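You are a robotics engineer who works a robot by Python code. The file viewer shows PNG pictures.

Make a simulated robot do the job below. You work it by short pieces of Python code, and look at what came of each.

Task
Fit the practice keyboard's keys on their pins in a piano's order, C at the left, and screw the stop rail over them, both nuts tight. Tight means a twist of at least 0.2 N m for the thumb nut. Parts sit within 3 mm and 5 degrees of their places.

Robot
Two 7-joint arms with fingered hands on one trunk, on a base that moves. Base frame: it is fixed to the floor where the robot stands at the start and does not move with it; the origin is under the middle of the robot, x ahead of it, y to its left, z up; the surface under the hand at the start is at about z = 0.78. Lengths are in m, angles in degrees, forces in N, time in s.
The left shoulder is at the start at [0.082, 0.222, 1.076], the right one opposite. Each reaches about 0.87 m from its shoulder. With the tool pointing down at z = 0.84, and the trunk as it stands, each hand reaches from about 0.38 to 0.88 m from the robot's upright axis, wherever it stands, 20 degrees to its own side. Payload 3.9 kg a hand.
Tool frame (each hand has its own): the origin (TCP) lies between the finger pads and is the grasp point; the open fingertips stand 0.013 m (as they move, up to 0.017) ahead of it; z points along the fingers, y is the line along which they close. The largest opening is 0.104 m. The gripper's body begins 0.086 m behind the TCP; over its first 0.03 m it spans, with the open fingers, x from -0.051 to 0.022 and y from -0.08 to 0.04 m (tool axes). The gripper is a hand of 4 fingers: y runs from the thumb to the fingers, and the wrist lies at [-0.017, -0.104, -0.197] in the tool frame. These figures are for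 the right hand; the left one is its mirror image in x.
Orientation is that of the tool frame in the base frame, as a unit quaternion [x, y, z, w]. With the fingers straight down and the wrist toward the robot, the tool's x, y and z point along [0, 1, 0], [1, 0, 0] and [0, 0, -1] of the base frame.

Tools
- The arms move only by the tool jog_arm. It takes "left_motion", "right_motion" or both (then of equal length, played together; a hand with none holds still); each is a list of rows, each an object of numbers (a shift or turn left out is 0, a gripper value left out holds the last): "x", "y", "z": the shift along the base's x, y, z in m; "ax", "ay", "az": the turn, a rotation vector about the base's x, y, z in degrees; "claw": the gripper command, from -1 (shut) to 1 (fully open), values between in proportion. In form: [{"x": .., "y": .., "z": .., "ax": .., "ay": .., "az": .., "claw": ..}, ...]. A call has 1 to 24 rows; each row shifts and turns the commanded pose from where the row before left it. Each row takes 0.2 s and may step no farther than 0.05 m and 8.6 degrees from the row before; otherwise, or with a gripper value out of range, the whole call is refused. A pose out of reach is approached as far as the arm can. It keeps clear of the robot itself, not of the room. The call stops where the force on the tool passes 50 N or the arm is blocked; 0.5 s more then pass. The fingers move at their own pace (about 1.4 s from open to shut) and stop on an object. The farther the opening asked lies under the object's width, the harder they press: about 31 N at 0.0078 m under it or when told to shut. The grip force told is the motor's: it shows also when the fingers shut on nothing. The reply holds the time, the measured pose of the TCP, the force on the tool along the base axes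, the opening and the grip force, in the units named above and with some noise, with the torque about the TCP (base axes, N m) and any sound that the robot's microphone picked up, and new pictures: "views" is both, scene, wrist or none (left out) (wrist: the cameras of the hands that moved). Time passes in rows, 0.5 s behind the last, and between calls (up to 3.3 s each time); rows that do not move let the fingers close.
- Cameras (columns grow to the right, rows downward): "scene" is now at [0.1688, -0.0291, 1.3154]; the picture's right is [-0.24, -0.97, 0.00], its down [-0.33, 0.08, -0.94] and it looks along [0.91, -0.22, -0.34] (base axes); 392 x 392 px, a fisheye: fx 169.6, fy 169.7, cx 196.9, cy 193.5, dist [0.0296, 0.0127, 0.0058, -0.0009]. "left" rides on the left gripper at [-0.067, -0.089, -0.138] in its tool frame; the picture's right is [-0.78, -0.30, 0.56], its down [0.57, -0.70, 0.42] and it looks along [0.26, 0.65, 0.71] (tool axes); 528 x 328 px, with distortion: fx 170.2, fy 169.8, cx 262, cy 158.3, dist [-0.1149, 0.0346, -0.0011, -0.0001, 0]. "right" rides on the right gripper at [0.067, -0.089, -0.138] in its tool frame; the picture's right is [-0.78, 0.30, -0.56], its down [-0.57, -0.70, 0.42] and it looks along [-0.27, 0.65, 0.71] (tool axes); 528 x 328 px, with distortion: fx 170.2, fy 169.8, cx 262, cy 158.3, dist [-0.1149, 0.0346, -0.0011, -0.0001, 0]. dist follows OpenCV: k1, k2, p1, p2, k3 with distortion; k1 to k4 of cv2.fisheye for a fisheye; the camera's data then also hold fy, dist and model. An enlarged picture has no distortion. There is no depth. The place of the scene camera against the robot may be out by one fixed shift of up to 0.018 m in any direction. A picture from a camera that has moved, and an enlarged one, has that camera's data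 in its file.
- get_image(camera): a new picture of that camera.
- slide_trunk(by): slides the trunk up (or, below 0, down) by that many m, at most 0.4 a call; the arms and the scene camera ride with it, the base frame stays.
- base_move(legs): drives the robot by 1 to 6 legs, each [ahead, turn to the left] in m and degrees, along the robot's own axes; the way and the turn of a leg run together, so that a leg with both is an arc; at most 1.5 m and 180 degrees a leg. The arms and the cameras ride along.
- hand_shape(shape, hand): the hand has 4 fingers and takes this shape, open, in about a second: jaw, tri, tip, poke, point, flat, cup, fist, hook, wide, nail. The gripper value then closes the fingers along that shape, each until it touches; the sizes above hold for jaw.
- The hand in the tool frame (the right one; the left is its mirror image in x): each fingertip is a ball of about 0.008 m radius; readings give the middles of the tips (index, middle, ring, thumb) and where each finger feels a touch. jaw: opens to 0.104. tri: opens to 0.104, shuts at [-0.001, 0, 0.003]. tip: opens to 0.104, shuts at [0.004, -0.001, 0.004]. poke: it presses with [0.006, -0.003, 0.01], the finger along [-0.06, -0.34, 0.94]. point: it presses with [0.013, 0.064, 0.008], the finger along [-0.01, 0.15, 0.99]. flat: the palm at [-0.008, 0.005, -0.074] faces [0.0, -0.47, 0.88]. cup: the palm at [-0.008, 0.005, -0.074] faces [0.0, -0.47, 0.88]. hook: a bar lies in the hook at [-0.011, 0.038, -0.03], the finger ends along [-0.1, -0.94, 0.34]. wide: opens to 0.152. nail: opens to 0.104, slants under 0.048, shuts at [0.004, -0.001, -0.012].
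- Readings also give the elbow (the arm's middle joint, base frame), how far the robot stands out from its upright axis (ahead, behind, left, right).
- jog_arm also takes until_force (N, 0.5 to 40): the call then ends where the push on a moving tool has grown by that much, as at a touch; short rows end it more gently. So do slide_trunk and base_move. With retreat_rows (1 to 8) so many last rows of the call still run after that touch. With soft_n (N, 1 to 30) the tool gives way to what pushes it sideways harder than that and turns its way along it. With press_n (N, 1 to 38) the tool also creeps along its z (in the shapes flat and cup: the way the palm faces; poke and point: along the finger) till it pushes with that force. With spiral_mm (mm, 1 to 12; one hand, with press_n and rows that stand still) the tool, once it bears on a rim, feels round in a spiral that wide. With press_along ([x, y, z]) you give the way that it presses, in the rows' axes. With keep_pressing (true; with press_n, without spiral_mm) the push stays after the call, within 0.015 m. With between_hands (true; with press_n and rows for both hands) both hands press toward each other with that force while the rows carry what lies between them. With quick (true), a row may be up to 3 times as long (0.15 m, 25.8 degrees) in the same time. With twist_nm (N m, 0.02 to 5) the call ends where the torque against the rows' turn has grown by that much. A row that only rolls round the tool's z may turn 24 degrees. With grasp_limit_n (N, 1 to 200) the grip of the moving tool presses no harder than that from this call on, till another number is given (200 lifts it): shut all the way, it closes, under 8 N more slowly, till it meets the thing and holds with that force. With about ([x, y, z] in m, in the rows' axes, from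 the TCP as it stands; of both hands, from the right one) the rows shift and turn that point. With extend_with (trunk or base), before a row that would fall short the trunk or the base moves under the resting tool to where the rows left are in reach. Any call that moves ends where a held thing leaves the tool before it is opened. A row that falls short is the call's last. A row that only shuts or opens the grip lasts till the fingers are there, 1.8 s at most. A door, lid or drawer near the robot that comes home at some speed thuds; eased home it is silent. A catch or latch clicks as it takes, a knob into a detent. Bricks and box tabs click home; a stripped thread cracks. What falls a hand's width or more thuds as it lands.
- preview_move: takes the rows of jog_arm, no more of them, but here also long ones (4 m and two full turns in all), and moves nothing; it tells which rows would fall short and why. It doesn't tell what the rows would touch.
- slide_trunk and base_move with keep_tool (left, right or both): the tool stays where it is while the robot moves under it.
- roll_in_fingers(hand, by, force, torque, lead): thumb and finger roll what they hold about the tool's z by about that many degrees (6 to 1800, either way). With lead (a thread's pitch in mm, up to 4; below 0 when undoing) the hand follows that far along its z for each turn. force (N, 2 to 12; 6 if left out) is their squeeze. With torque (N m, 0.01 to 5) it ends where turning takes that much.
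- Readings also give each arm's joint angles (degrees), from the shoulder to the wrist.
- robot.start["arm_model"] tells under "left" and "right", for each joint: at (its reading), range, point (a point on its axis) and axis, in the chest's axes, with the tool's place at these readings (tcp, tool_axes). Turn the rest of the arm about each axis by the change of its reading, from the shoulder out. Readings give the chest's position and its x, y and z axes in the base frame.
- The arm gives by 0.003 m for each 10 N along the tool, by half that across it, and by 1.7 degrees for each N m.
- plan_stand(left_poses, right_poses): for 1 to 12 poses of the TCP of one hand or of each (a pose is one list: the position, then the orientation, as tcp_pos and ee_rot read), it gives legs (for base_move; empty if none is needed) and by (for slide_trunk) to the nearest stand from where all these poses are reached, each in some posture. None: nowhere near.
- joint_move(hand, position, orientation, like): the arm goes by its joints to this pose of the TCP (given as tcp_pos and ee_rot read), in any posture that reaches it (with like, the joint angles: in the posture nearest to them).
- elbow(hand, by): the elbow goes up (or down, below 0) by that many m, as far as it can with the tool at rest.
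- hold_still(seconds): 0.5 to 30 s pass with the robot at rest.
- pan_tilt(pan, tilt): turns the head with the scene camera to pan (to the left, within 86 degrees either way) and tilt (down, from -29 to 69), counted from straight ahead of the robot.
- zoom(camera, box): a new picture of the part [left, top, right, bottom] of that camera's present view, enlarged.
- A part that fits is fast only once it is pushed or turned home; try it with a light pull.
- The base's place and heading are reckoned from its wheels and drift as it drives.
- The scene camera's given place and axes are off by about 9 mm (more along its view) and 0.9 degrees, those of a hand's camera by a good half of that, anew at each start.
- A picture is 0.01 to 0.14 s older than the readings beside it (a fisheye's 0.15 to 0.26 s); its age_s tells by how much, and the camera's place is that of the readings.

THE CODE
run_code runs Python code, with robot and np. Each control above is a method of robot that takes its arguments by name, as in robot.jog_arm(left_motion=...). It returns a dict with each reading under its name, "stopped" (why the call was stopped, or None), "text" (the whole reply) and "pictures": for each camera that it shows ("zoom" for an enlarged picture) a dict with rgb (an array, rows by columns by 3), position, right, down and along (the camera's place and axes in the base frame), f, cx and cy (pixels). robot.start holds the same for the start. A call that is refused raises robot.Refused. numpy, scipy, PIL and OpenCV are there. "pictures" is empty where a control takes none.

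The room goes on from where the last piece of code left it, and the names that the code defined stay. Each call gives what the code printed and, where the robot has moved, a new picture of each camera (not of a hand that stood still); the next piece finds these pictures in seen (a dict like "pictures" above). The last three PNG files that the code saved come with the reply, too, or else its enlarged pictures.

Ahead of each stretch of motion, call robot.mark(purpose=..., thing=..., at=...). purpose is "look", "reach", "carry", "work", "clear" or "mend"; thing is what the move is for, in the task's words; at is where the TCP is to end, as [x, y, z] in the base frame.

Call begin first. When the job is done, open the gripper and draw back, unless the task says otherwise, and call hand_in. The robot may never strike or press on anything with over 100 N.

Request:
begin()

```text
The code runs in /workdir/runs/start0.
clock: 0.0
left_tcp_pos: [0.5111, 0.3269, 1.0795]
left_ee_rot: [0.707, 0.708, 0.001, 0.0]
left_ft_force: [0.0, -0.6, -0.2]
left_ft_torque: [0.0, 0.0, -0.01]
left_finger_gap: 0.1036
left_gripper_force: 0.0
left_shape: jaw
left_fingertips: [[-0.0115, 0.0584, 0.0027], [0.0109, 0.0598, 0.0044], [0.0355, 0.0597, 0.0001], [-0.001, -0.0606, 0.0008]]
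left_joint angles: [34.8, 67.8, 7.6, 123.9, 70.1, -106.9, 38.1]
left_elbow: [0.2076, 0.4781, 1.02]
right_tcp_pos: [0.5022, -0.0575, 1.0738]
right_ee_rot: [0.707, 0.707, 0.0, -0.001]
right_ft_force: [0.3, -0.8, 0.2]
right_ft_torque: [0.01, 0.02, -0.04]
right_finger_gap: 0.1034
right_gripper_force: 0.1
right_shape: jaw
right_fingertips: [[0.0118, 0.059, 0.003], [-0.0112, 0.0602, 0.0039], [-0.0341, 0.059, -0.0004], [0.0005, -0.0603, 0.0003]]
right_joint angles: [87.5, 60.1, -46.5, 107.1, -105.9, 98.8, -118.6]
right_elbow: [0.318, -0.3852, 1.1584]
trunk travel left (down, up): [-0.525, 0.415]
robot x, y, heading: [0.0031, -0.0007, -0.1]
stands out: [0.588, 0.235, 0.557, 0.46]
chest position: [-0.0009, -0.0001, 1.0721]
chest axes: [[1.0, 0.0, -0.0002], [0.0, 1.0, -0.0001], [0.0002, 0.0001, 1.0]]
head pan, tilt: [-13.8, 20.0]
at 0 s; pictures: scene, right, left
```

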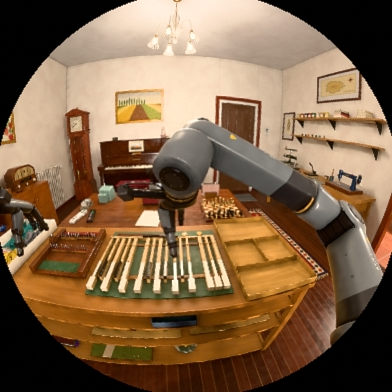

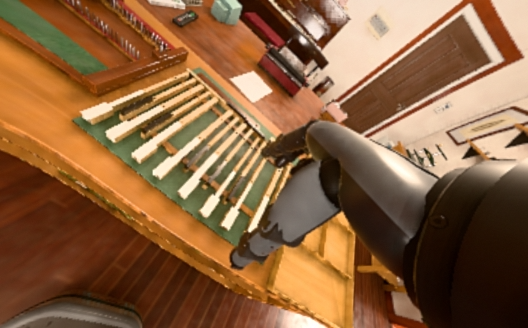

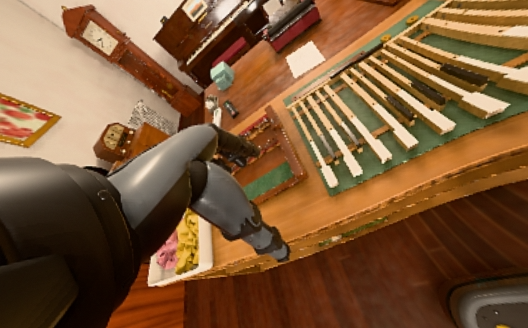

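```python
print(robot.start.keys())
print(robot.start['arm_model'])
import os
from PIL import Image
def save(p,name,s=1):
    im=Image.fromarray(p['rgb'])
    if s!=1: im=im.resize((int(im.width*s),int(im.height*s)),Image.LANCZOS)
    im.save(name)
z=robot.zoom(camera='scene',box=[20,190,250,320])
print(z['text'])
p=z['pictures']['zoom']; print({k:(v if k!='rgb' else v.shape) for k,v in p.items()})
z=robot.zoom(camera='scene',box=[20,210,120,300])
z=robot.zoom(camera='scene',box=[75,210,175,310])
```

```text
dict_keys(['stopped', 'text', 'clock', 'left_tcp_pos', 'left_ee_rot', 'left_ft_force', 'left_ft_torque', 'left_finger_gap', 'left_gripper_force', 'left_shape', 'left_fingertips', 'left_joint angles', 'left_elbow', 'right_tcp_pos', 'right_ee_rot', 'right_ft_force', 'right_ft_torque', 'right_finger_gap', 'right_gripper_force', 'right_shape', 'right_fingertips', 'right_joint angles', 'right_elbow', 'trunk travel left (down, up)', 'robot x, y, heading', 'stands out', 'chest position', 'chest axes', 'head pan, tilt', 'pictures', 'arm_model'])
{'left': {'at': [34.8, 67.82, 7.56, 123.89, 70.1, -106.94, 38.14], 'range': [[-66.0, 170.0], [-23.0, 147.0], [-147.0, 147.0], [2.0, 144.0], [-164.0, 164.0], [-115.0, 115.0], [-172.0, 172.0]], 'point': [[0.0698, 0.1535, 0.0001], [0.0815, 0.2219, 0.0036], [0.113, 0.2993, -0.0197], [0.2088, 0.4766, -0.055], [0.2767, 0.4324, 0.0239], [0.4057, 0.3439, 0.2056], [0.4388, 0.3439, 0.1617]], 'axis': [[0.0001, -0.9553, -0.2956], [0.821, -0.1687, 0.5454], [-0.3621, -0.8925, 0.2691], [0.5455, -0.4369, -0.7152], [-0.4256, 0.5907, -0.6855], [-0.4932, -0.7865, -0.3716], [-0.6018, 0.0, 0.7986]], 'slides': [False, False, False, False, False, False, False], 'tcp': [0.5101, 0.3271, 0.0091], 'tool_axes': [[-0.0001, 1.0, -0.0001], [1.0, 0.0001, 0.0], [0.0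, -0.0001, -1.0]]}, 'right': {'at': [87.49, 60.1, -46.54, 107.09, -105.93, 98.82, -118.63], 'range': [[-66.0, 170.0], [-23.0, 147.0], [-147.0, 147.0], [2.0, 144.0], [-164.0, 164.0], [-115.0, 115.0], [-172.0, 172.0]], 'point': [[0.0698, -0.1536, 0.0001], [0.0903, -0.2173, 0.0188], [0.1538, -0.2746, 0.0336], [0.3175, -0.3872, 0.0824], [0.3741, -0.3052, 0.1359], [0.3972, -0.0747, 0.1978], [0.4303, -0.0747, 0.1539]], 'axis': [[-0.0001, -0.9554, 0.2954], [-0.0437, -0.2952, -0.9545], [0.7317, -0.6599, 0.1706], [-0.4362, -0.261, 0.8612], [0.2857, 0.8674, 0.4075], [-0.7008, 0.4791, -0.5285], [0.6021, 0.0, -0.7984]], 'slides': [False, False, False, False, False, False, False], 'tcp': [0.5017, -0.0579, 0.0013], 'tool_axes': [[-0.0001, 1.0, 0.0], [1.0, 0.0001, 0.0003], [0.0003, 0.0, -1.0]]}}
0.91 times; it has an f, cx and cy of its own
{'position': array([ 0.1688, -0.0291,  1.3154]), 'right': array([-2.393e-01, -9.709e-01,  1.000e-04]), 'down': array([-0.3327,  0.0819, -0.9395]), 'along': array([ 0.9122, -0.2249, -0.3426]), 'f': 154.7, 'cx': 331.5, 'cy': 60.1, 'age_s': 0.256, 'rgb': (392, 392, 3)}
at 0 s; pictures: 002_zoom.png, 003_zoom.png, 004_zoom.png
```

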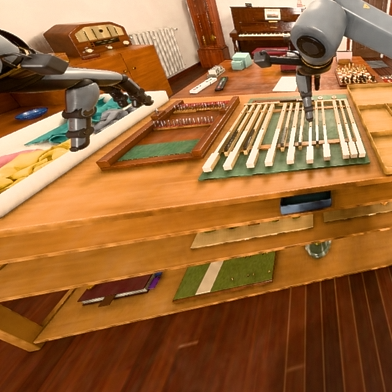

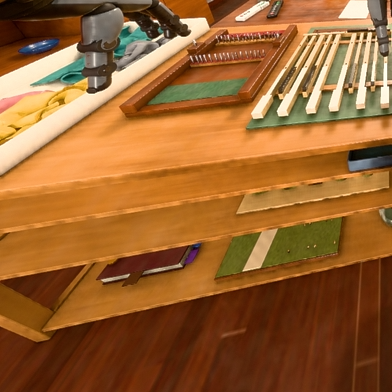

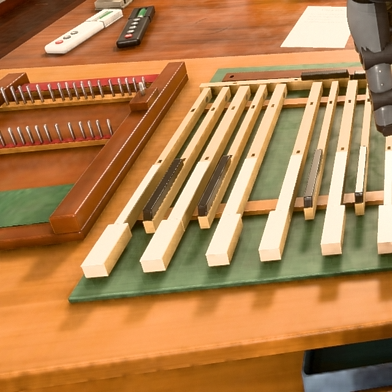

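```python
def Z(cam,box,name=None,s=2):
    z=robot.zoom(camera=cam,box=box); p=z['pictures']['zoom']
    if name: save(p,name,s)
    return p
a=Z('scene',[35,215,110,290],'a.png')
b=Z('scene',[90,215,175,300],'b.png')
c=Z('scene',[160,215,245,300],'c.png')
for p in (a,b,c): print({k:(v if k!='rgb' else v.shape) for k,v in p.items()})
```

```text
{'position': array([ 0.1688, -0.0291,  1.3154]), 'right': array([-2.393e-01, -9.709e-01,  1.000e-04]), 'down': array([-0.3327,  0.0819, -0.9395]), 'along': array([ 0.9122, -0.2249, -0.3426]), 'f': 413.1, 'cx': 623.0, 'cy': -18.3, 'age_s': 0.256, 'rgb': (392, 392, 3)}
{'position': array([ 0.1688, -0.0291,  1.3154]), 'right': array([-2.393e-01, -9.709e-01,  1.000e-04]), 'down': array([-0.3327,  0.0819, -0.9395]), 'along': array([ 0.9122, -0.2249, -0.3426]), 'f': 562.5, 'cx': 465.3, 'cy': -71.8, 'age_s': 0.256, 'rgb': (392, 392, 3)}
{'position': array([ 0.1688, -0.0291,  1.3154]), 'right': array([-2.393e-01, -9.709e-01,  1.000e-04]), 'down': array([-0.3327,  0.0819, -0.9395]), 'along': array([ 0.9122, -0.2249, -0.3426]), 'f': 647.8, 'cx': 170.0, 'cy': -82.7, 'age_s': 0.256, 'rgb': (392, 392, 3)}
at 0 s; pictures: a.png, b.png, c.png
```

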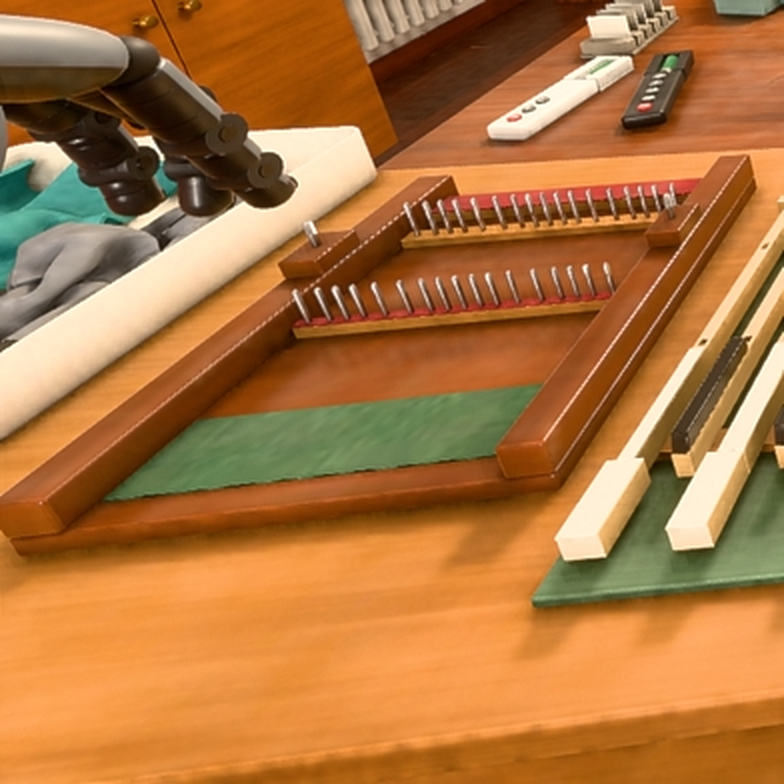

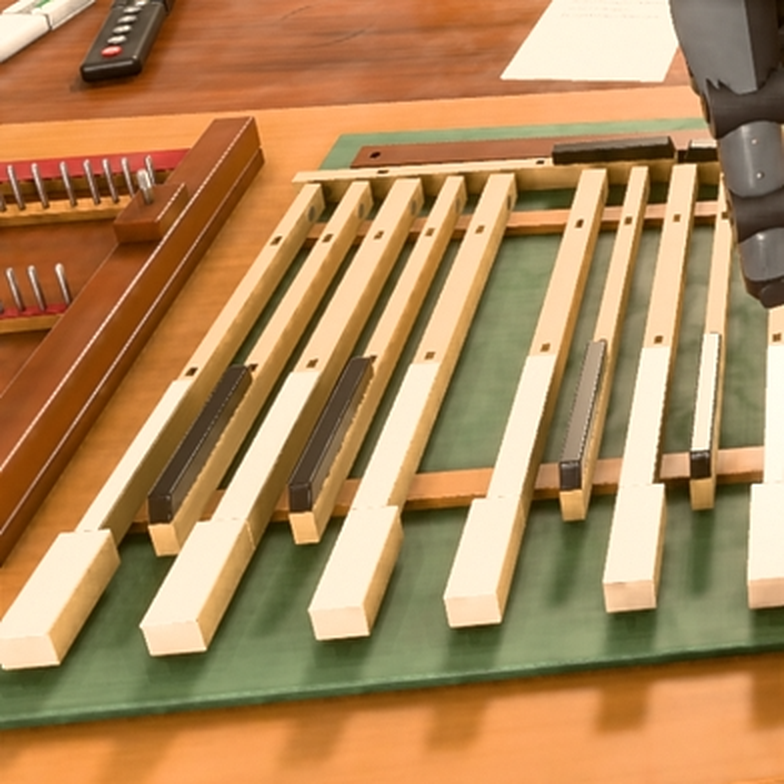

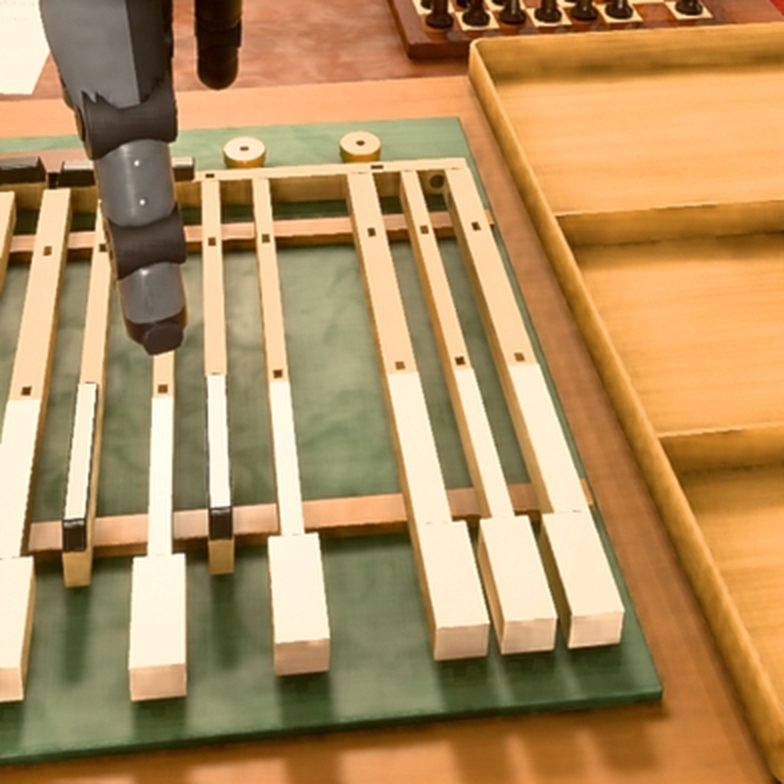

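```python
a=Z('right',[70,40,300,270],'a.png',2.5)
b=Z('left',[270,0,500,230],'b.png',2.5)
c=Z('left',[200,90,330,220],'c.png',2.5)
for p in (a,b,c): print({k:(v if k!='rgb' else v.shape) for k,v in p.items()})
```

```text
{'position': array([0.4133, 0.0086, 1.2092]), 'right': array([ 0.2966, -0.7757,  0.557 ]), 'down': array([-0.7007, -0.5731, -0.4251]), 'along': array([ 0.6489, -0.2642, -0.7135]), 'f': 220.9, 'cx': 375.5, 'cy': 167.9, 'age_s': 0.035, 'rgb': (328, 528, 3)}
{'position': array([0.4225, 0.2594, 1.2183]), 'right': array([-0.2971, -0.7764, -0.5559]), 'down': array([-0.7026,  0.572 , -0.4234]), 'along': array([ 0.6467,  0.2648, -0.7153]), 'f': 221.2, 'cx': 91.0, 'cy': 226.9, 'age_s': 0.045, 'rgb': (328, 528, 3)}
{'position': array([0.4225, 0.2594, 1.2183]), 'right': array([-0.2971, -0.7764, -0.5559]), 'down': array([-0.7026,  0.572 , -0.4234]), 'along': array([ 0.6467,  0.2648, -0.7153]), 'f': 414.4, 'cx': 256.1, 'cy': 172.5, 'age_s': 0.045, 'rgb': (328, 528, 3)}
at 0 s; pictures: a.png, b.png, c.png
```

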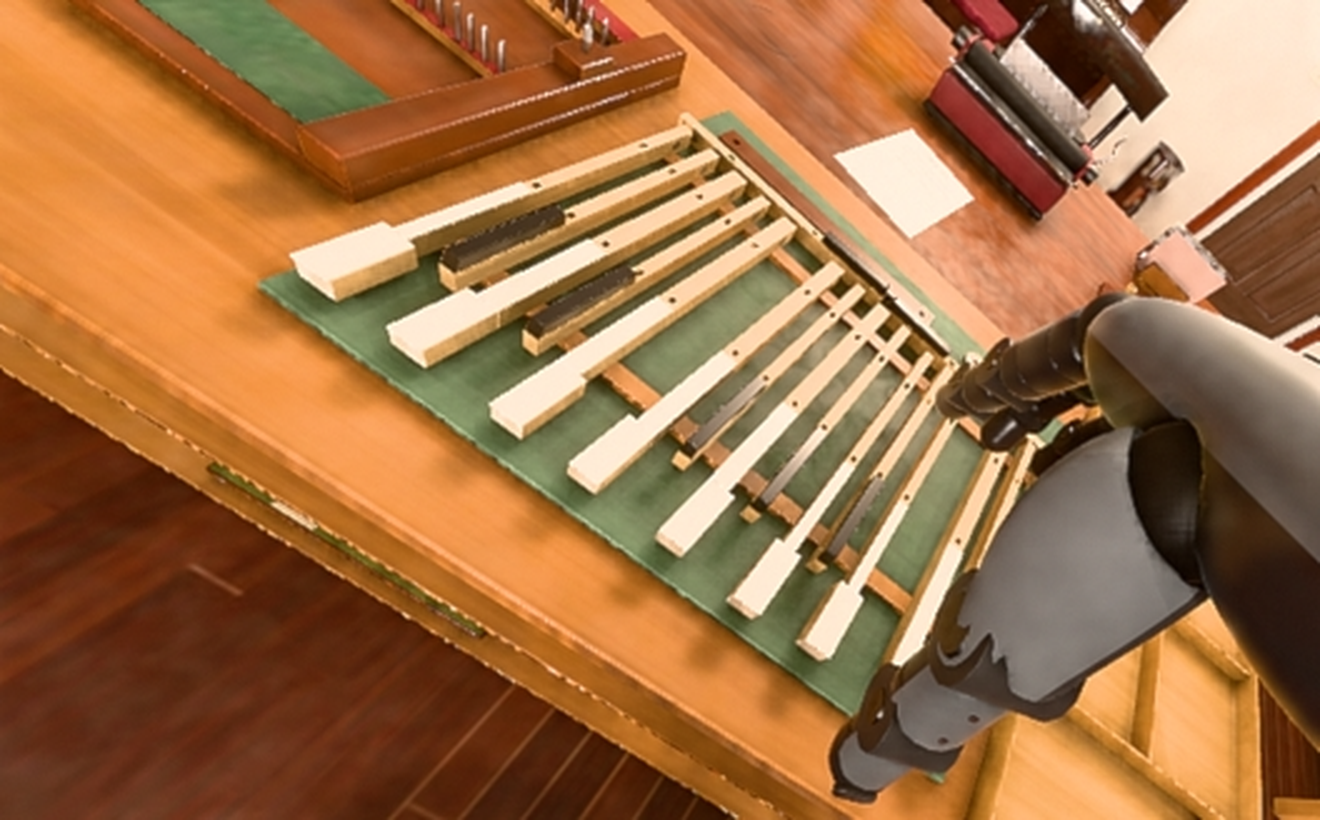

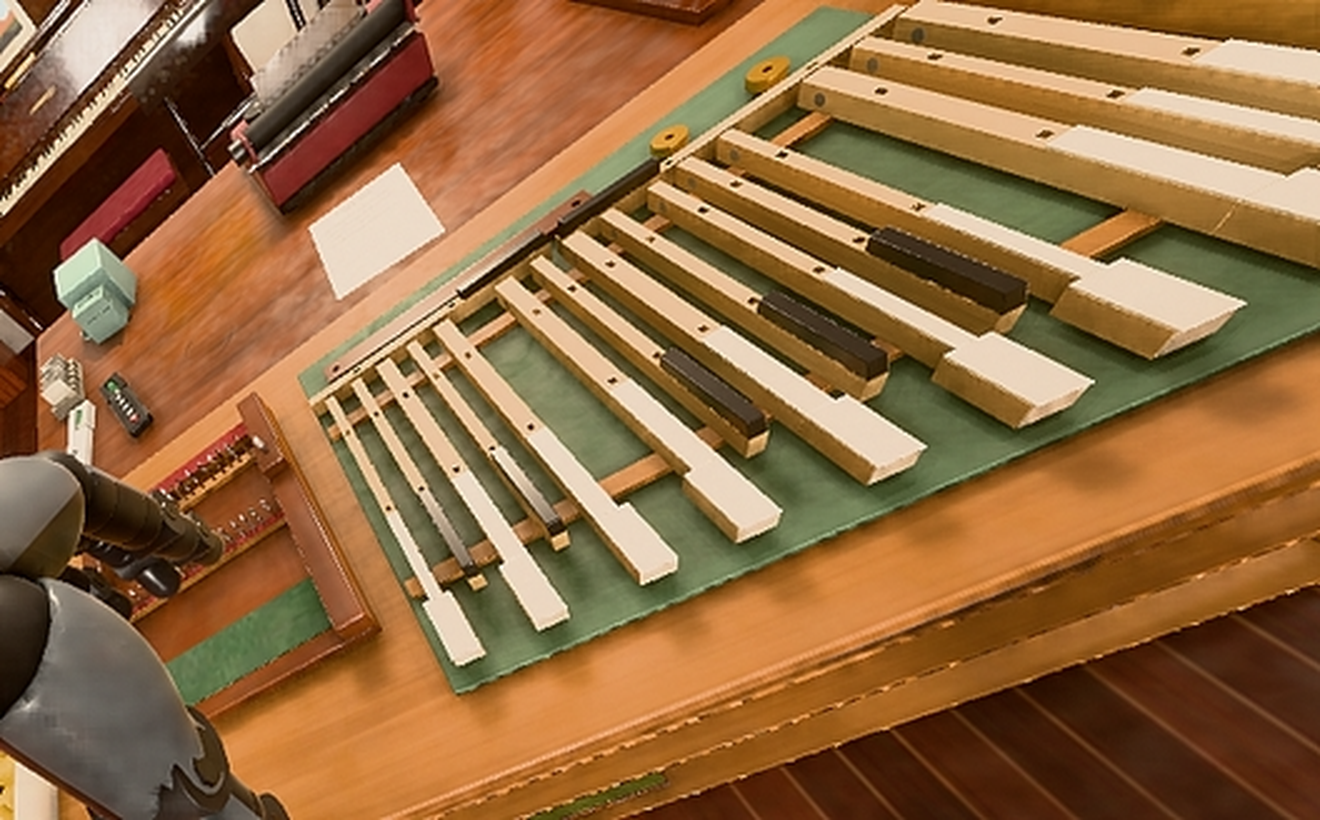

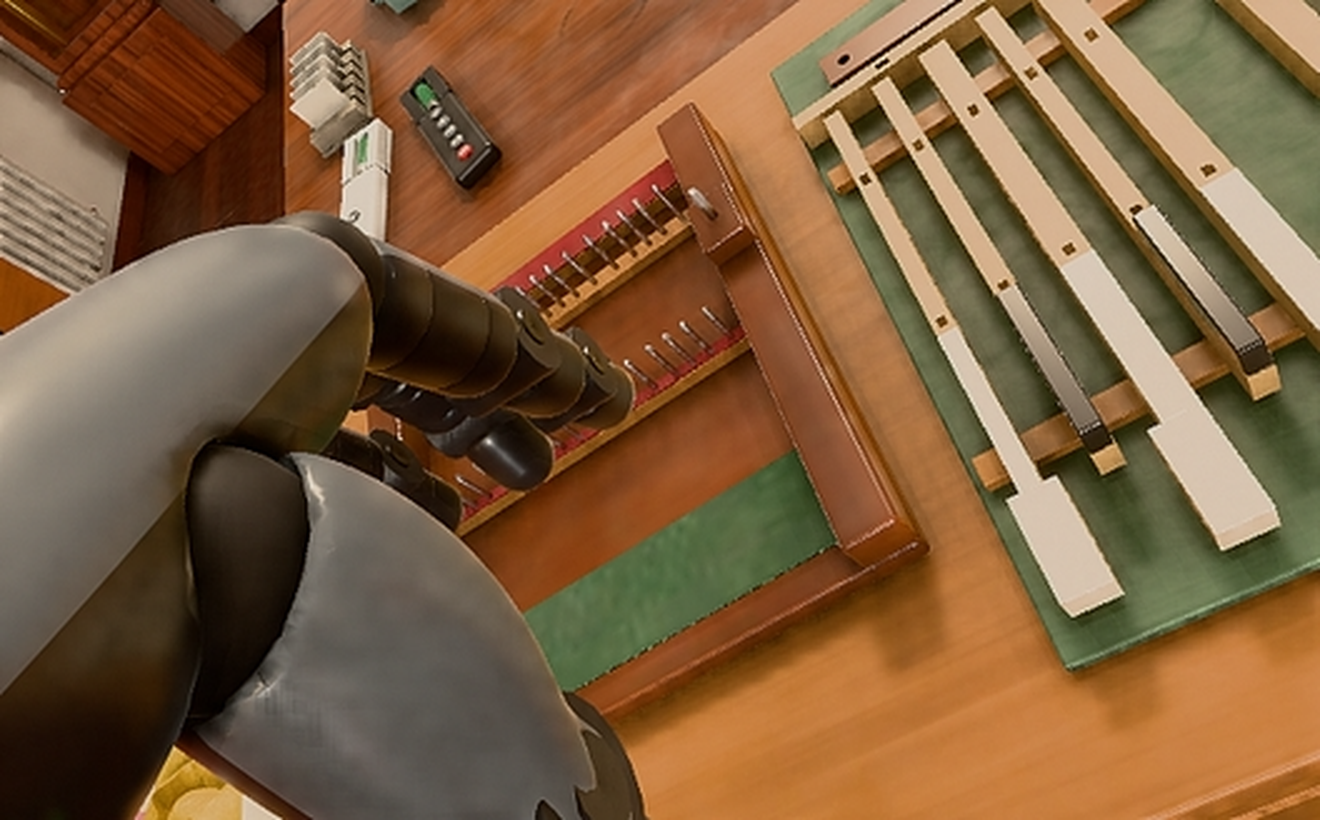

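```python
import cv2, pickle
from scipy.spatial.transform import Rotation as Rot
from scipy.optimize import least_squares
np.set_printoptions(precision=4,suppress=True,linewidth=160)
def Rm(p): return np.array([p['right'],p['down'],p['along']],float)
def proj(p,X):
    X=np.asarray(X,float); c=(X-np.array(p['position']))@Rm(p).T
    return np.stack([p['f']*c[...,0]/c[...,2]+p['cx'],p['f']*c[...,1]/c[...,2]+p['cy']],-1)
def ray(p,uv):
    d=np.array([(uv[0]-p['cx'])/p['f'],(uv[1]-p['cy'])/p['f'],1.0])@Rm(p); return d/np.linalg.norm(d)
def bp(p,uv,z):
    d=ray(p,uv); o=np.array(p['position']); return o+d*(z-o[2])/d[2]
def tri(obs):
    A=np.zeros((3,3));b=np.zeros(3)
    for p,uv in obs:
        d=ray(p,uv);M=np.eye(3)-np.outer(d,d);A+=M;b+=M@np.array(p['position'])
    X=np.linalg.solve(A,b)
    return X,[np.round(proj(p,X)-uv,1) for p,uv in obs]
def rawproj(p,X):
    c=(np.asarray(X,float).reshape(-1,3)-np.array(p['position']))@Rm(p).T
    K=np.array([[p['f'],0,p['cx']],[0,p.get('fy',p['f']),p['cy']],[0,0,1.]])
    D=np.array(p['dist'],float)
    if len(D)==4: uv,_=cv2.fisheye.projectPoints(c.reshape(-1,1,3),np.zeros(3),np.zeros(3),K,D)
    else: uv,_=cv2.projectPoints(c,np.zeros(3),np.zeros(3),K,D)
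    return uv.reshape(-1,2)
for k,p in robot.start['pictures'].items(): print(k,{a:(v if a!='rgb' else v.shape) for a,v in p.items()})
def tiles(cam,box,w,h,ov=0.8):
    out=[]
    nx=max(1,int(np.ceil((box[2]-box[0]-w)/(w*ov)))+1); ny=max(1,int(np.ceil((box[3]-box[1]-h)/(h*ov)))+1)
    for x in np.linspace(box[0],box[2]-w,nx):
        for y in np.linspace(box[1],box[3]-h,ny):
            out.append(robot.zoom(camera=cam,box=[int(x),int(y),int(x)+w,int(y)+h])['pictures']['zoom'])
    return out
def ortho(ps,z,xr,yr,res):
    xs=np.arange(xr[1],xr[0],-res); ys=np.arange(yr[1],yr[0],-res)
    Y,X=np.meshgrid(ys,xs); P=np.stack([X,Y,np.full_like(X,z)],-1)
    out=np.zeros(X.shape+(3,),np.float32); W=np.zeros(X.shape,np.float32)
    for p in ps:
        uv=proj(p,P).astype(np.float32); h,w=p['rgb'].shape[:2]
        m=np.minimum(np.minimum(uv[...,0],w-1-uv[...,0]),np.minimum(uv[...,1],h-1-uv[...,1])).clip(0)**2
        im=cv2.remap(p['rgb'],uv[...,0],uv[...,1],cv2.INTER_CUBIC).astype(np.float32)
        out+=im*m[...,None]; W+=m
    return (out/np.maximum(W,1e-6)[...,None]).clip(0,255).astype(np.uint8)
def grid(im,xr,yr,res,step=0.02):
    im=im.copy()
    for x in np.arange(np.ceil(xr[0]/step)*step,xr[1],step):
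        r=int(round((xr[1]-x)/res)); cv2.line(im,(0,r),(12,r),(0,255,255),1); cv2.putText(im,'%.3f'%x,(14,r+4),0,0.4,(0,255,255),1)
    for y in np.arange(np.ceil(yr[0]/step)*step,yr[1],step):
        c=int(round((yr[1]-y)/res)); cv2.line(im,(c,0),(c,12),(0,255,255),1); cv2.putText(im,'%.2f'%y,(c-16,24),0,0.4,(0,255,255),1)
    return im
TL0=tiles('left',[200,40,528,200],88,55)
TR0=tiles('right',[0,0,300,260],88,55)
TS0=tiles('scene',[25,215,245,305],65,65)
print(len(TL0),len(TR0),len(TS0),TL0[0]['f'],TS0[0]['f'])
xr=(0.5,0.95);yr=(-0.25,0.45);res=0.0005
for n,T in (('a',TL0),('b',TR0),('c',TS0)):
    Image.fromarray(grid(ortho(T,0.81,xr,yr,res),xr,yr,res,0.05)).save(n+'.png')
```

```text
scene {'position': array([ 0.1688, -0.0291,  1.3154]), 'right': array([-0.2393, -0.9709,  0.0001]), 'down': array([-0.3327,  0.0819, -0.9395]), 'along': array([ 0.9122, -0.2249, -0.3426]), 'f': 169.6, 'cx': 196.9, 'cy': 193.5, 'fy': 169.7, 'dist': array([ 0.0296,  0.0127,  0.0058, -0.0009]), 'model': 'fisheye', 'age_s': 0.256, 'rgb': (392, 392, 3)}
right {'position': array([0.4133, 0.0086, 1.2092]), 'right': array([ 0.2966, -0.7757,  0.557 ]), 'down': array([-0.7007, -0.5731, -0.4251]), 'along': array([ 0.6489, -0.2642, -0.7135]), 'f': 170.2, 'cx': 262.0, 'cy': 158.3, 'fy': 169.8, 'dist': array([-0.1149,  0.0346, -0.0011, -0.0001,  0.    ]), 'model': 'radial', 'age_s': 0.035, 'rgb': (328, 528, 3)}
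left {'position': array([0.4225, 0.2594, 1.2183]), 'right': array([-0.2971, -0.7764, -0.5559]), 'down': array([-0.7026,  0.572 , -0.4234]), 'along': array([ 0.6467,  0.2648, -0.7153]), 'f': 170.2, 'cx': 262.0, 'cy': 158.3, 'fy': 169.8, 'dist': array([-0.1149,  0.0346, -0.0011, -0.0001,  0.    ]), 'model': 'radial', 'age_s': 0.045, 'rgb': (328, 528, 3)}
20 30 8 903.2 426.1
at 0 s; pictures: a.png, b.png, c.png
```

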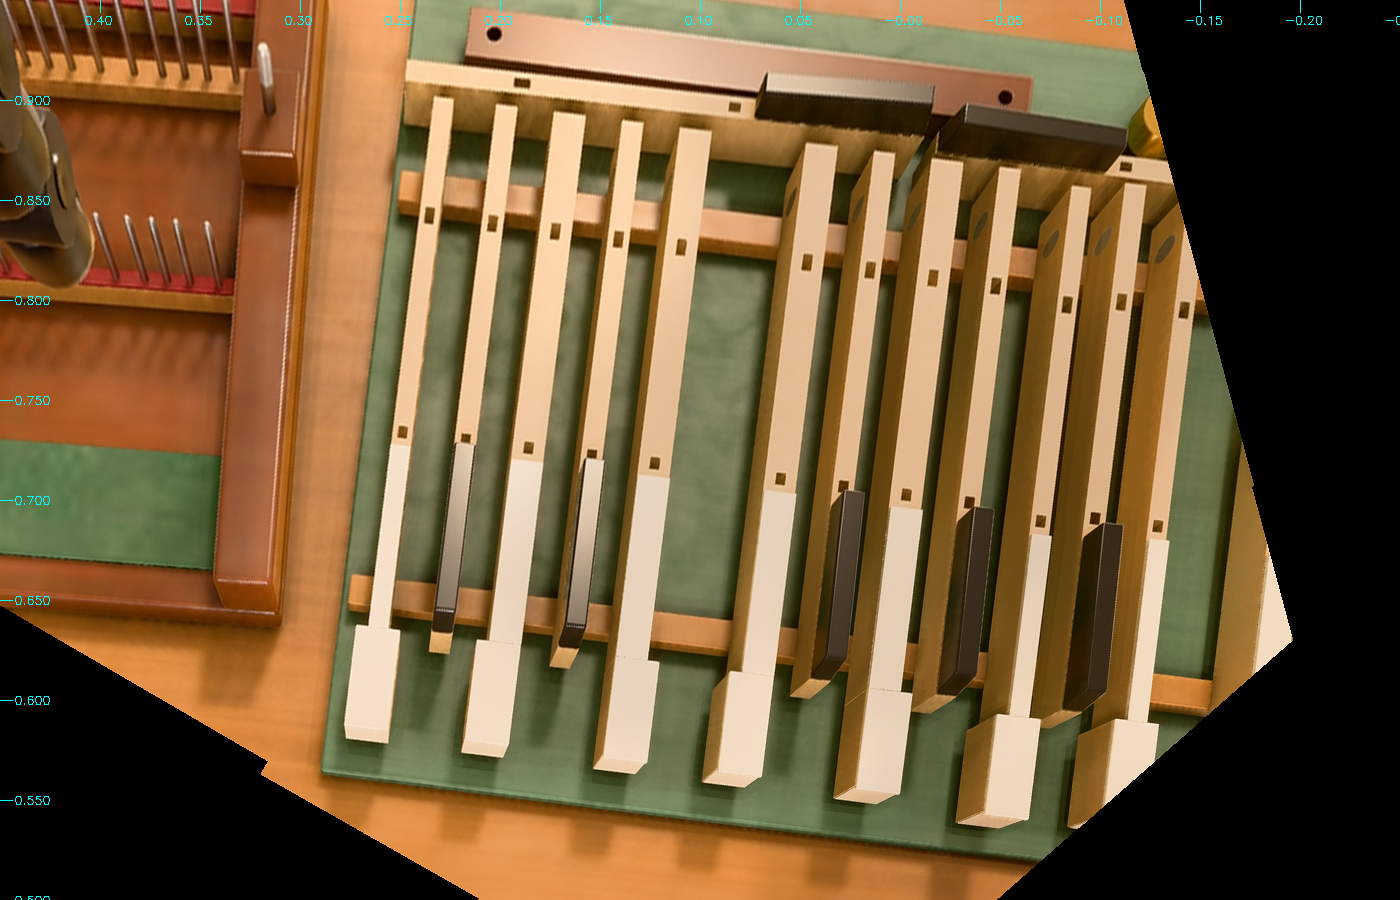

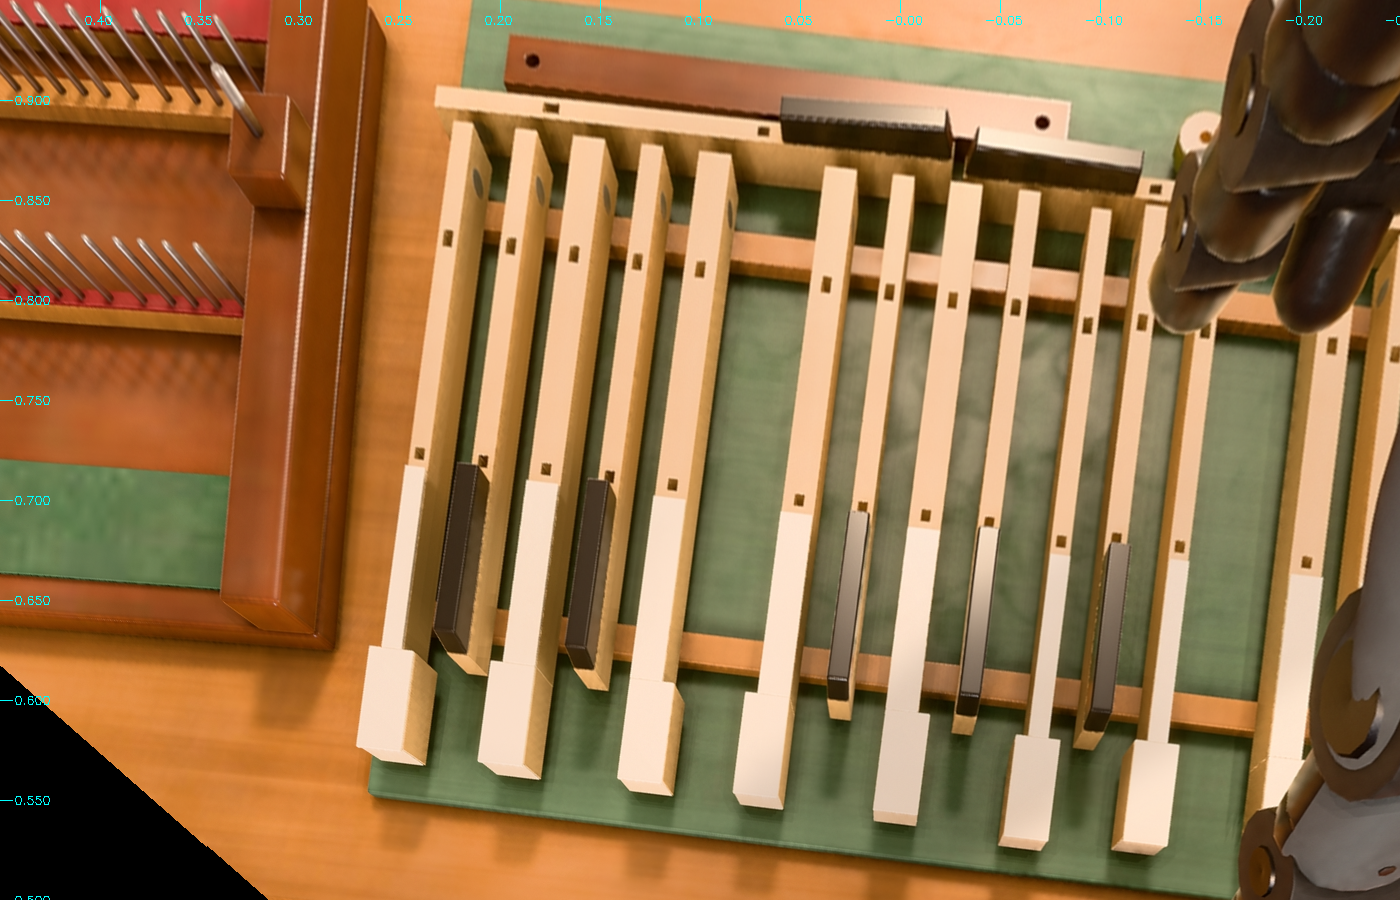

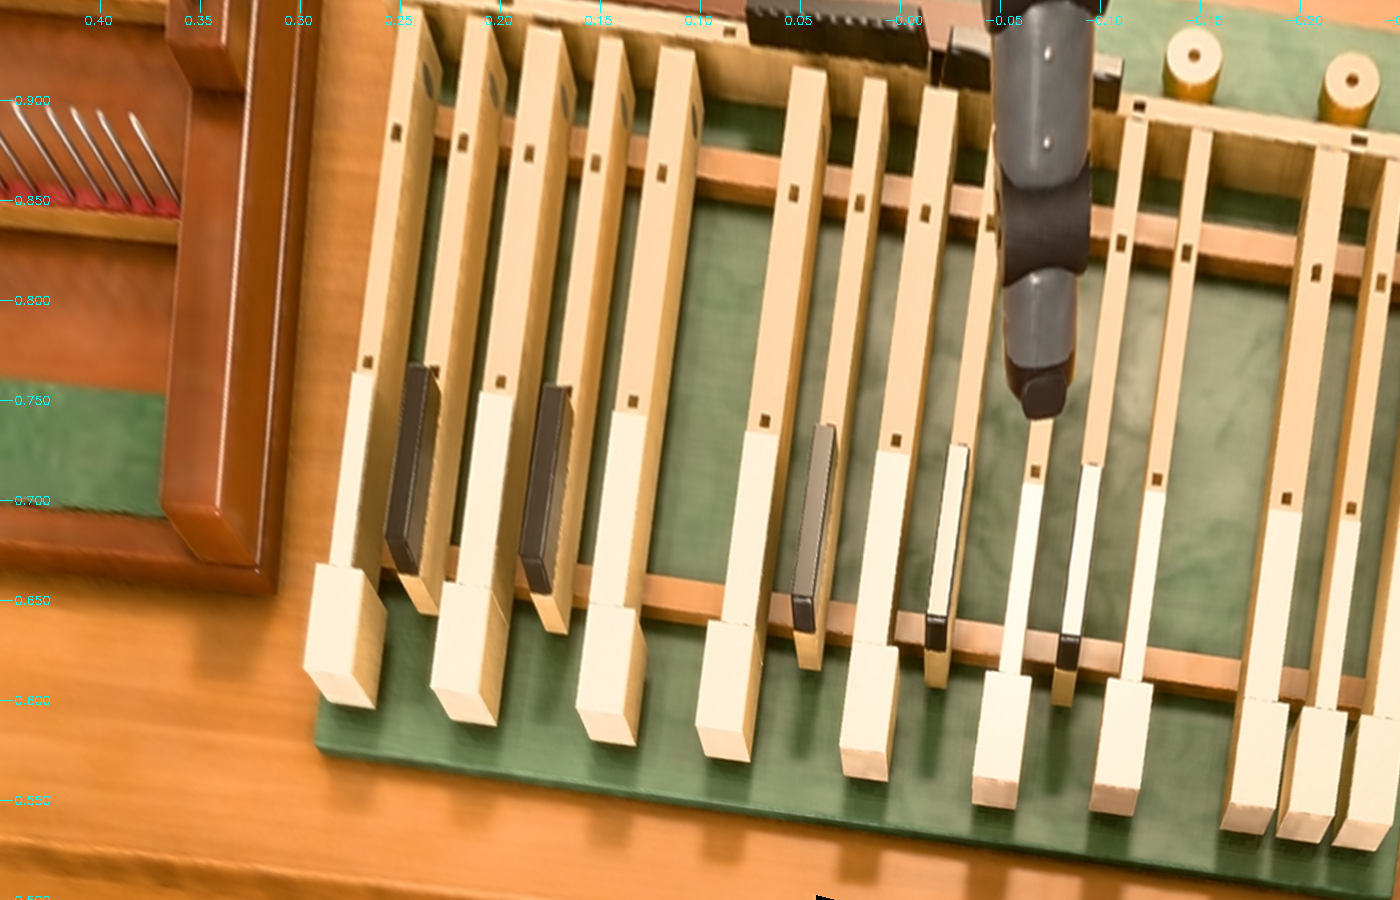

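```python
xr=(0.2,1.05);yr=(-0.5,0.8);res=0.001
pS=Z('scene',[10,190,330,340]); 
pL=Z('left',[100,20,528,328],'a.png',2.5); pR=Z('right',[0,0,400,328],'b.png',2.5)
TSw=tiles('scene',[10,200,340,370],100,100)
Image.fromarray(grid(ortho(TSw,0.78,xr,yr,res),xr,yr,res,0.1)).save('c.png')
# stereo from orthos (z=0.81 plane coordinates)
def o2w(c,r,xr=(0.5,0.95),yr=(-0.25,0.45),res=0.0005,z=0.81): return np.array([xr[1]-r*res,yr[1]-c*res,z])
def tri2(items):
    A=np.zeros((3,3));b=np.zeros(3)
    for o,P in items:
        o=np.array(o);d=P-o;d/=np.linalg.norm(d);M=np.eye(3)-np.outer(d,d);A+=M;b+=M@o
    X=np.linalg.solve(A,b)
    return X,[round(float(np.linalg.norm(np.cross((P-o)/np.linalg.norm(P-o),X-o))),4) for o,P in items]
oL,oR,oS=TL0[0]['position'],TR0[0]['position'],TS0[0]['position']
for nm,l,r,s in [('W1 h1',(402,432),(419,454),(367,362)),('W1 h2',(429,215),(448,238),(397,132)),('W5 h1',(906,494),(926,515),(896,440)),('mat',(322,771),(369,793),(316,745)),('rail hole',(494,34),(532,61),None),('stud top',(263,47),(216,67),None),('pin top',(208,224),(197,246),(133,117))]:
    it=[(oL,o2w(*l)),(oR,o2w(*r))]
    print(nm,tri2(it), tri2(it+[(oS,o2w(*s))]) if s else '')
```

```text
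W1 h1 (array([0.7376, 0.2488, 0.7981]), [0.0043, 0.0043]) (array([0.7213, 0.2437, 0.831 ]), [0.0064, 0.0154, 0.0152])
W1 h2 (array([0.851 , 0.2349, 0.7962]), [0.0039, 0.0039]) (array([0.8301, 0.2308, 0.8277]), [0.0069, 0.0152, 0.0169])
W5 h1 (array([ 0.7117, -0.0143,  0.7899]), [0.0042, 0.0042]) (array([ 0.6953, -0.0028,  0.8242]), [0.0075, 0.0143, 0.013])
mat (array([0.5727, 0.2917, 0.7709]), [0.0051, 0.0051]) (array([0.565 , 0.2834, 0.8076]), [0.0058, 0.0158, 0.0123])
rail hole (array([0.966 , 0.1992, 0.7785]), [0.004, 0.004]) 
stud top (array([0.8747, 0.3128, 0.8476]), [0.0034, 0.0034]) 
pin top (array([0.8193, 0.3428, 0.8229]), [0.0039, 0.0039]) (array([0.7987, 0.3321, 0.8544]), [0.0065, 0.0156, 0.0172])
at 0 s; pictures: a.png, b.png, c.png
```

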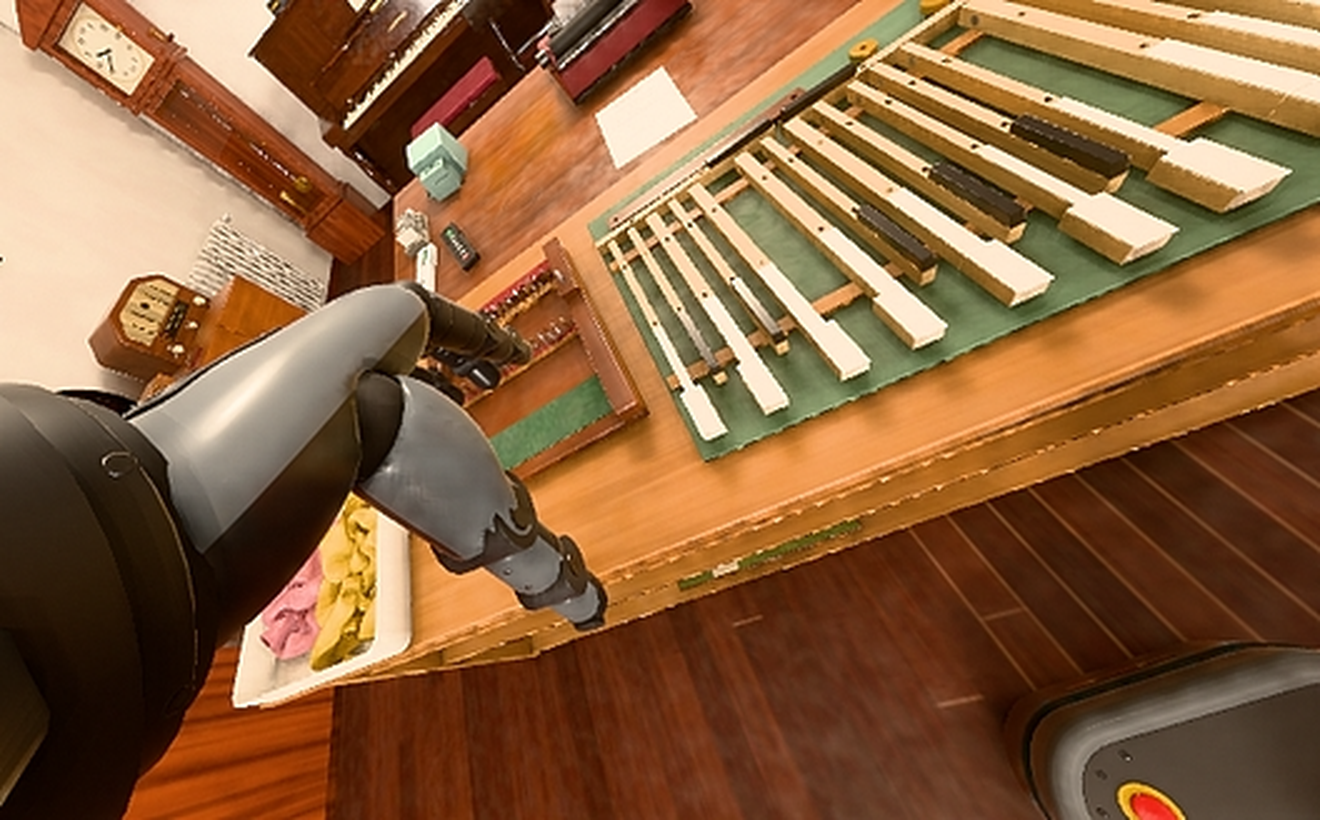

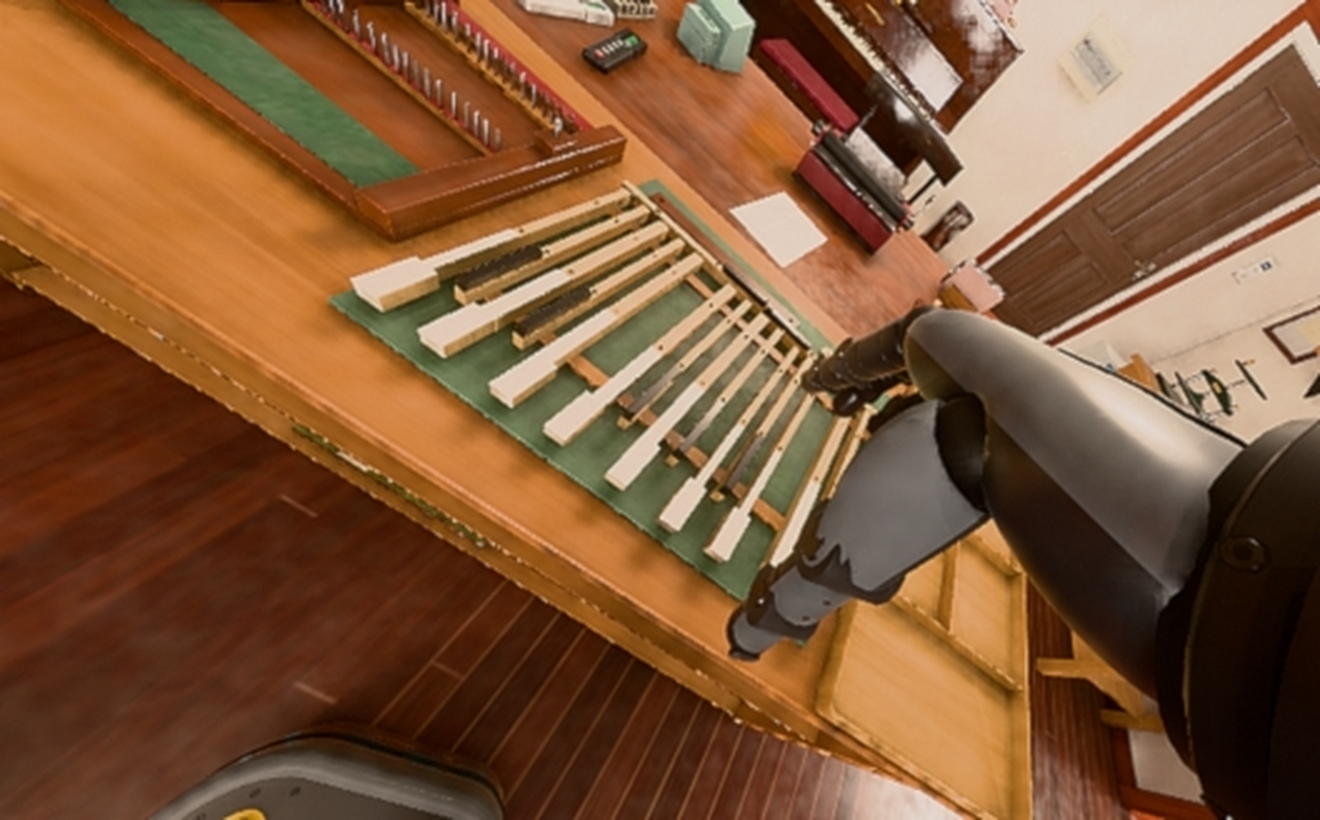

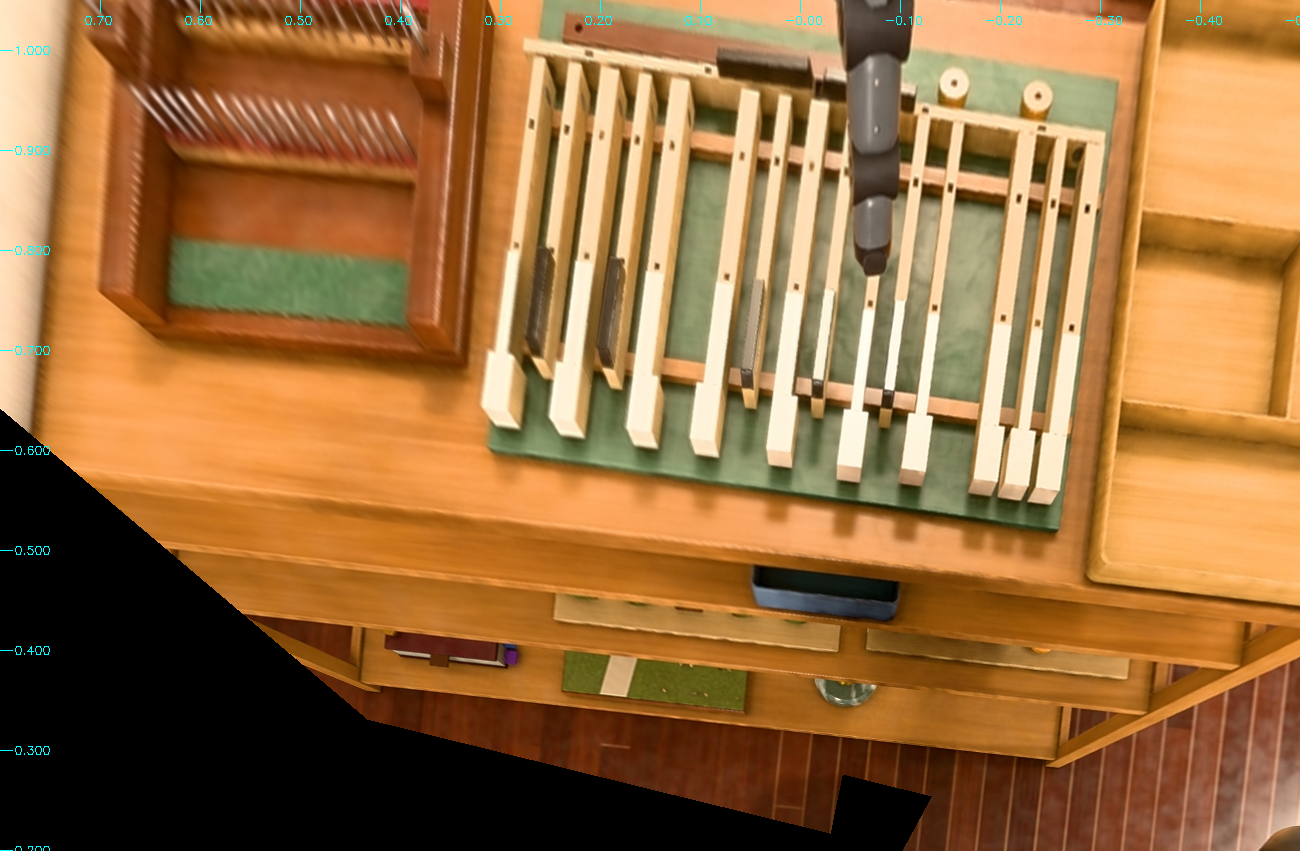

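```python
def orthoR(ps,z,org,ang,ur,vr,res):
    # u along direction ang (deg), v to the left; image up=+u, left=+v
    a=np.radians(ang); eu=np.array([np.cos(a),np.sin(a),0]); ev=np.array([-np.sin(a),np.cos(a),0])
    us=np.arange(ur[1],ur[0],-res); vs=np.arange(vr[1],vr[0],-res)
    V,U=np.meshgrid(vs,us); P=np.array([org[0],org[1],z])+U[...,None]*eu+V[...,None]*ev
    return sample(ps,P)
def sample(ps,P):
    out=np.zeros(P.shape[:2]+(3,),np.float32); W=np.zeros(P.shape[:2],np.float32)
    for p in ps:
        uv=proj(p,P).astype(np.float32); h,w=p['rgb'].shape[:2]
        m=np.minimum(np.minimum(uv[...,0],w-1-uv[...,0]),np.minimum(uv[...,1],h-1-uv[...,1])).clip(0)**2
        if m.max()<=0: continue
        im=cv2.remap(p['rgb'],uv[...,0],uv[...,1],cv2.INTER_CUBIC).astype(np.float32)
        out+=im*m[...,None]; W+=m
    return (out/np.maximum(W,1e-6)[...,None]).clip(0,255).astype(np.uint8)
def crops(T,cs,z=0.81,ang=-6.6,res=0.000125,hw=0.017,hh=0.025):
    return np.hstack([orthoR(T,z,c,ang,(-hh,hh),(-hw,hw),res) for c in cs])
cL=[o2w(*c) for c in [(378,628),(496,642),(638,659),(751,673),(889,690),(1017,717),(1136,721)]]
cR=[o2w(*c) for c in [(392,648),(512,662),(653,680),(767,694),(907,712),(1037,738),(1157,742)]]
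cS=[o2w(*c) for c in [(339,565),(462,582),(612,605),(731,623),(875,645),(1007,675),(1129,682),(1266,700),(1324,709),(1385,717)]]
Image.fromarray(np.vstack([crops(TL0,cL[:5]),crops(TR0,cR[:5])])).save('a.png')
Image.fromarray(np.vstack([crops(TS0,cS[:5]),crops(TS0,cS[5:])])).save('b.png')
Image.fromarray(np.vstack([crops(TL0,cL[5:]),crops(TR0,cR[5:])])).save('c.png')
```

```text
at 0 s; pictures: a.png, b.png, c.png
```

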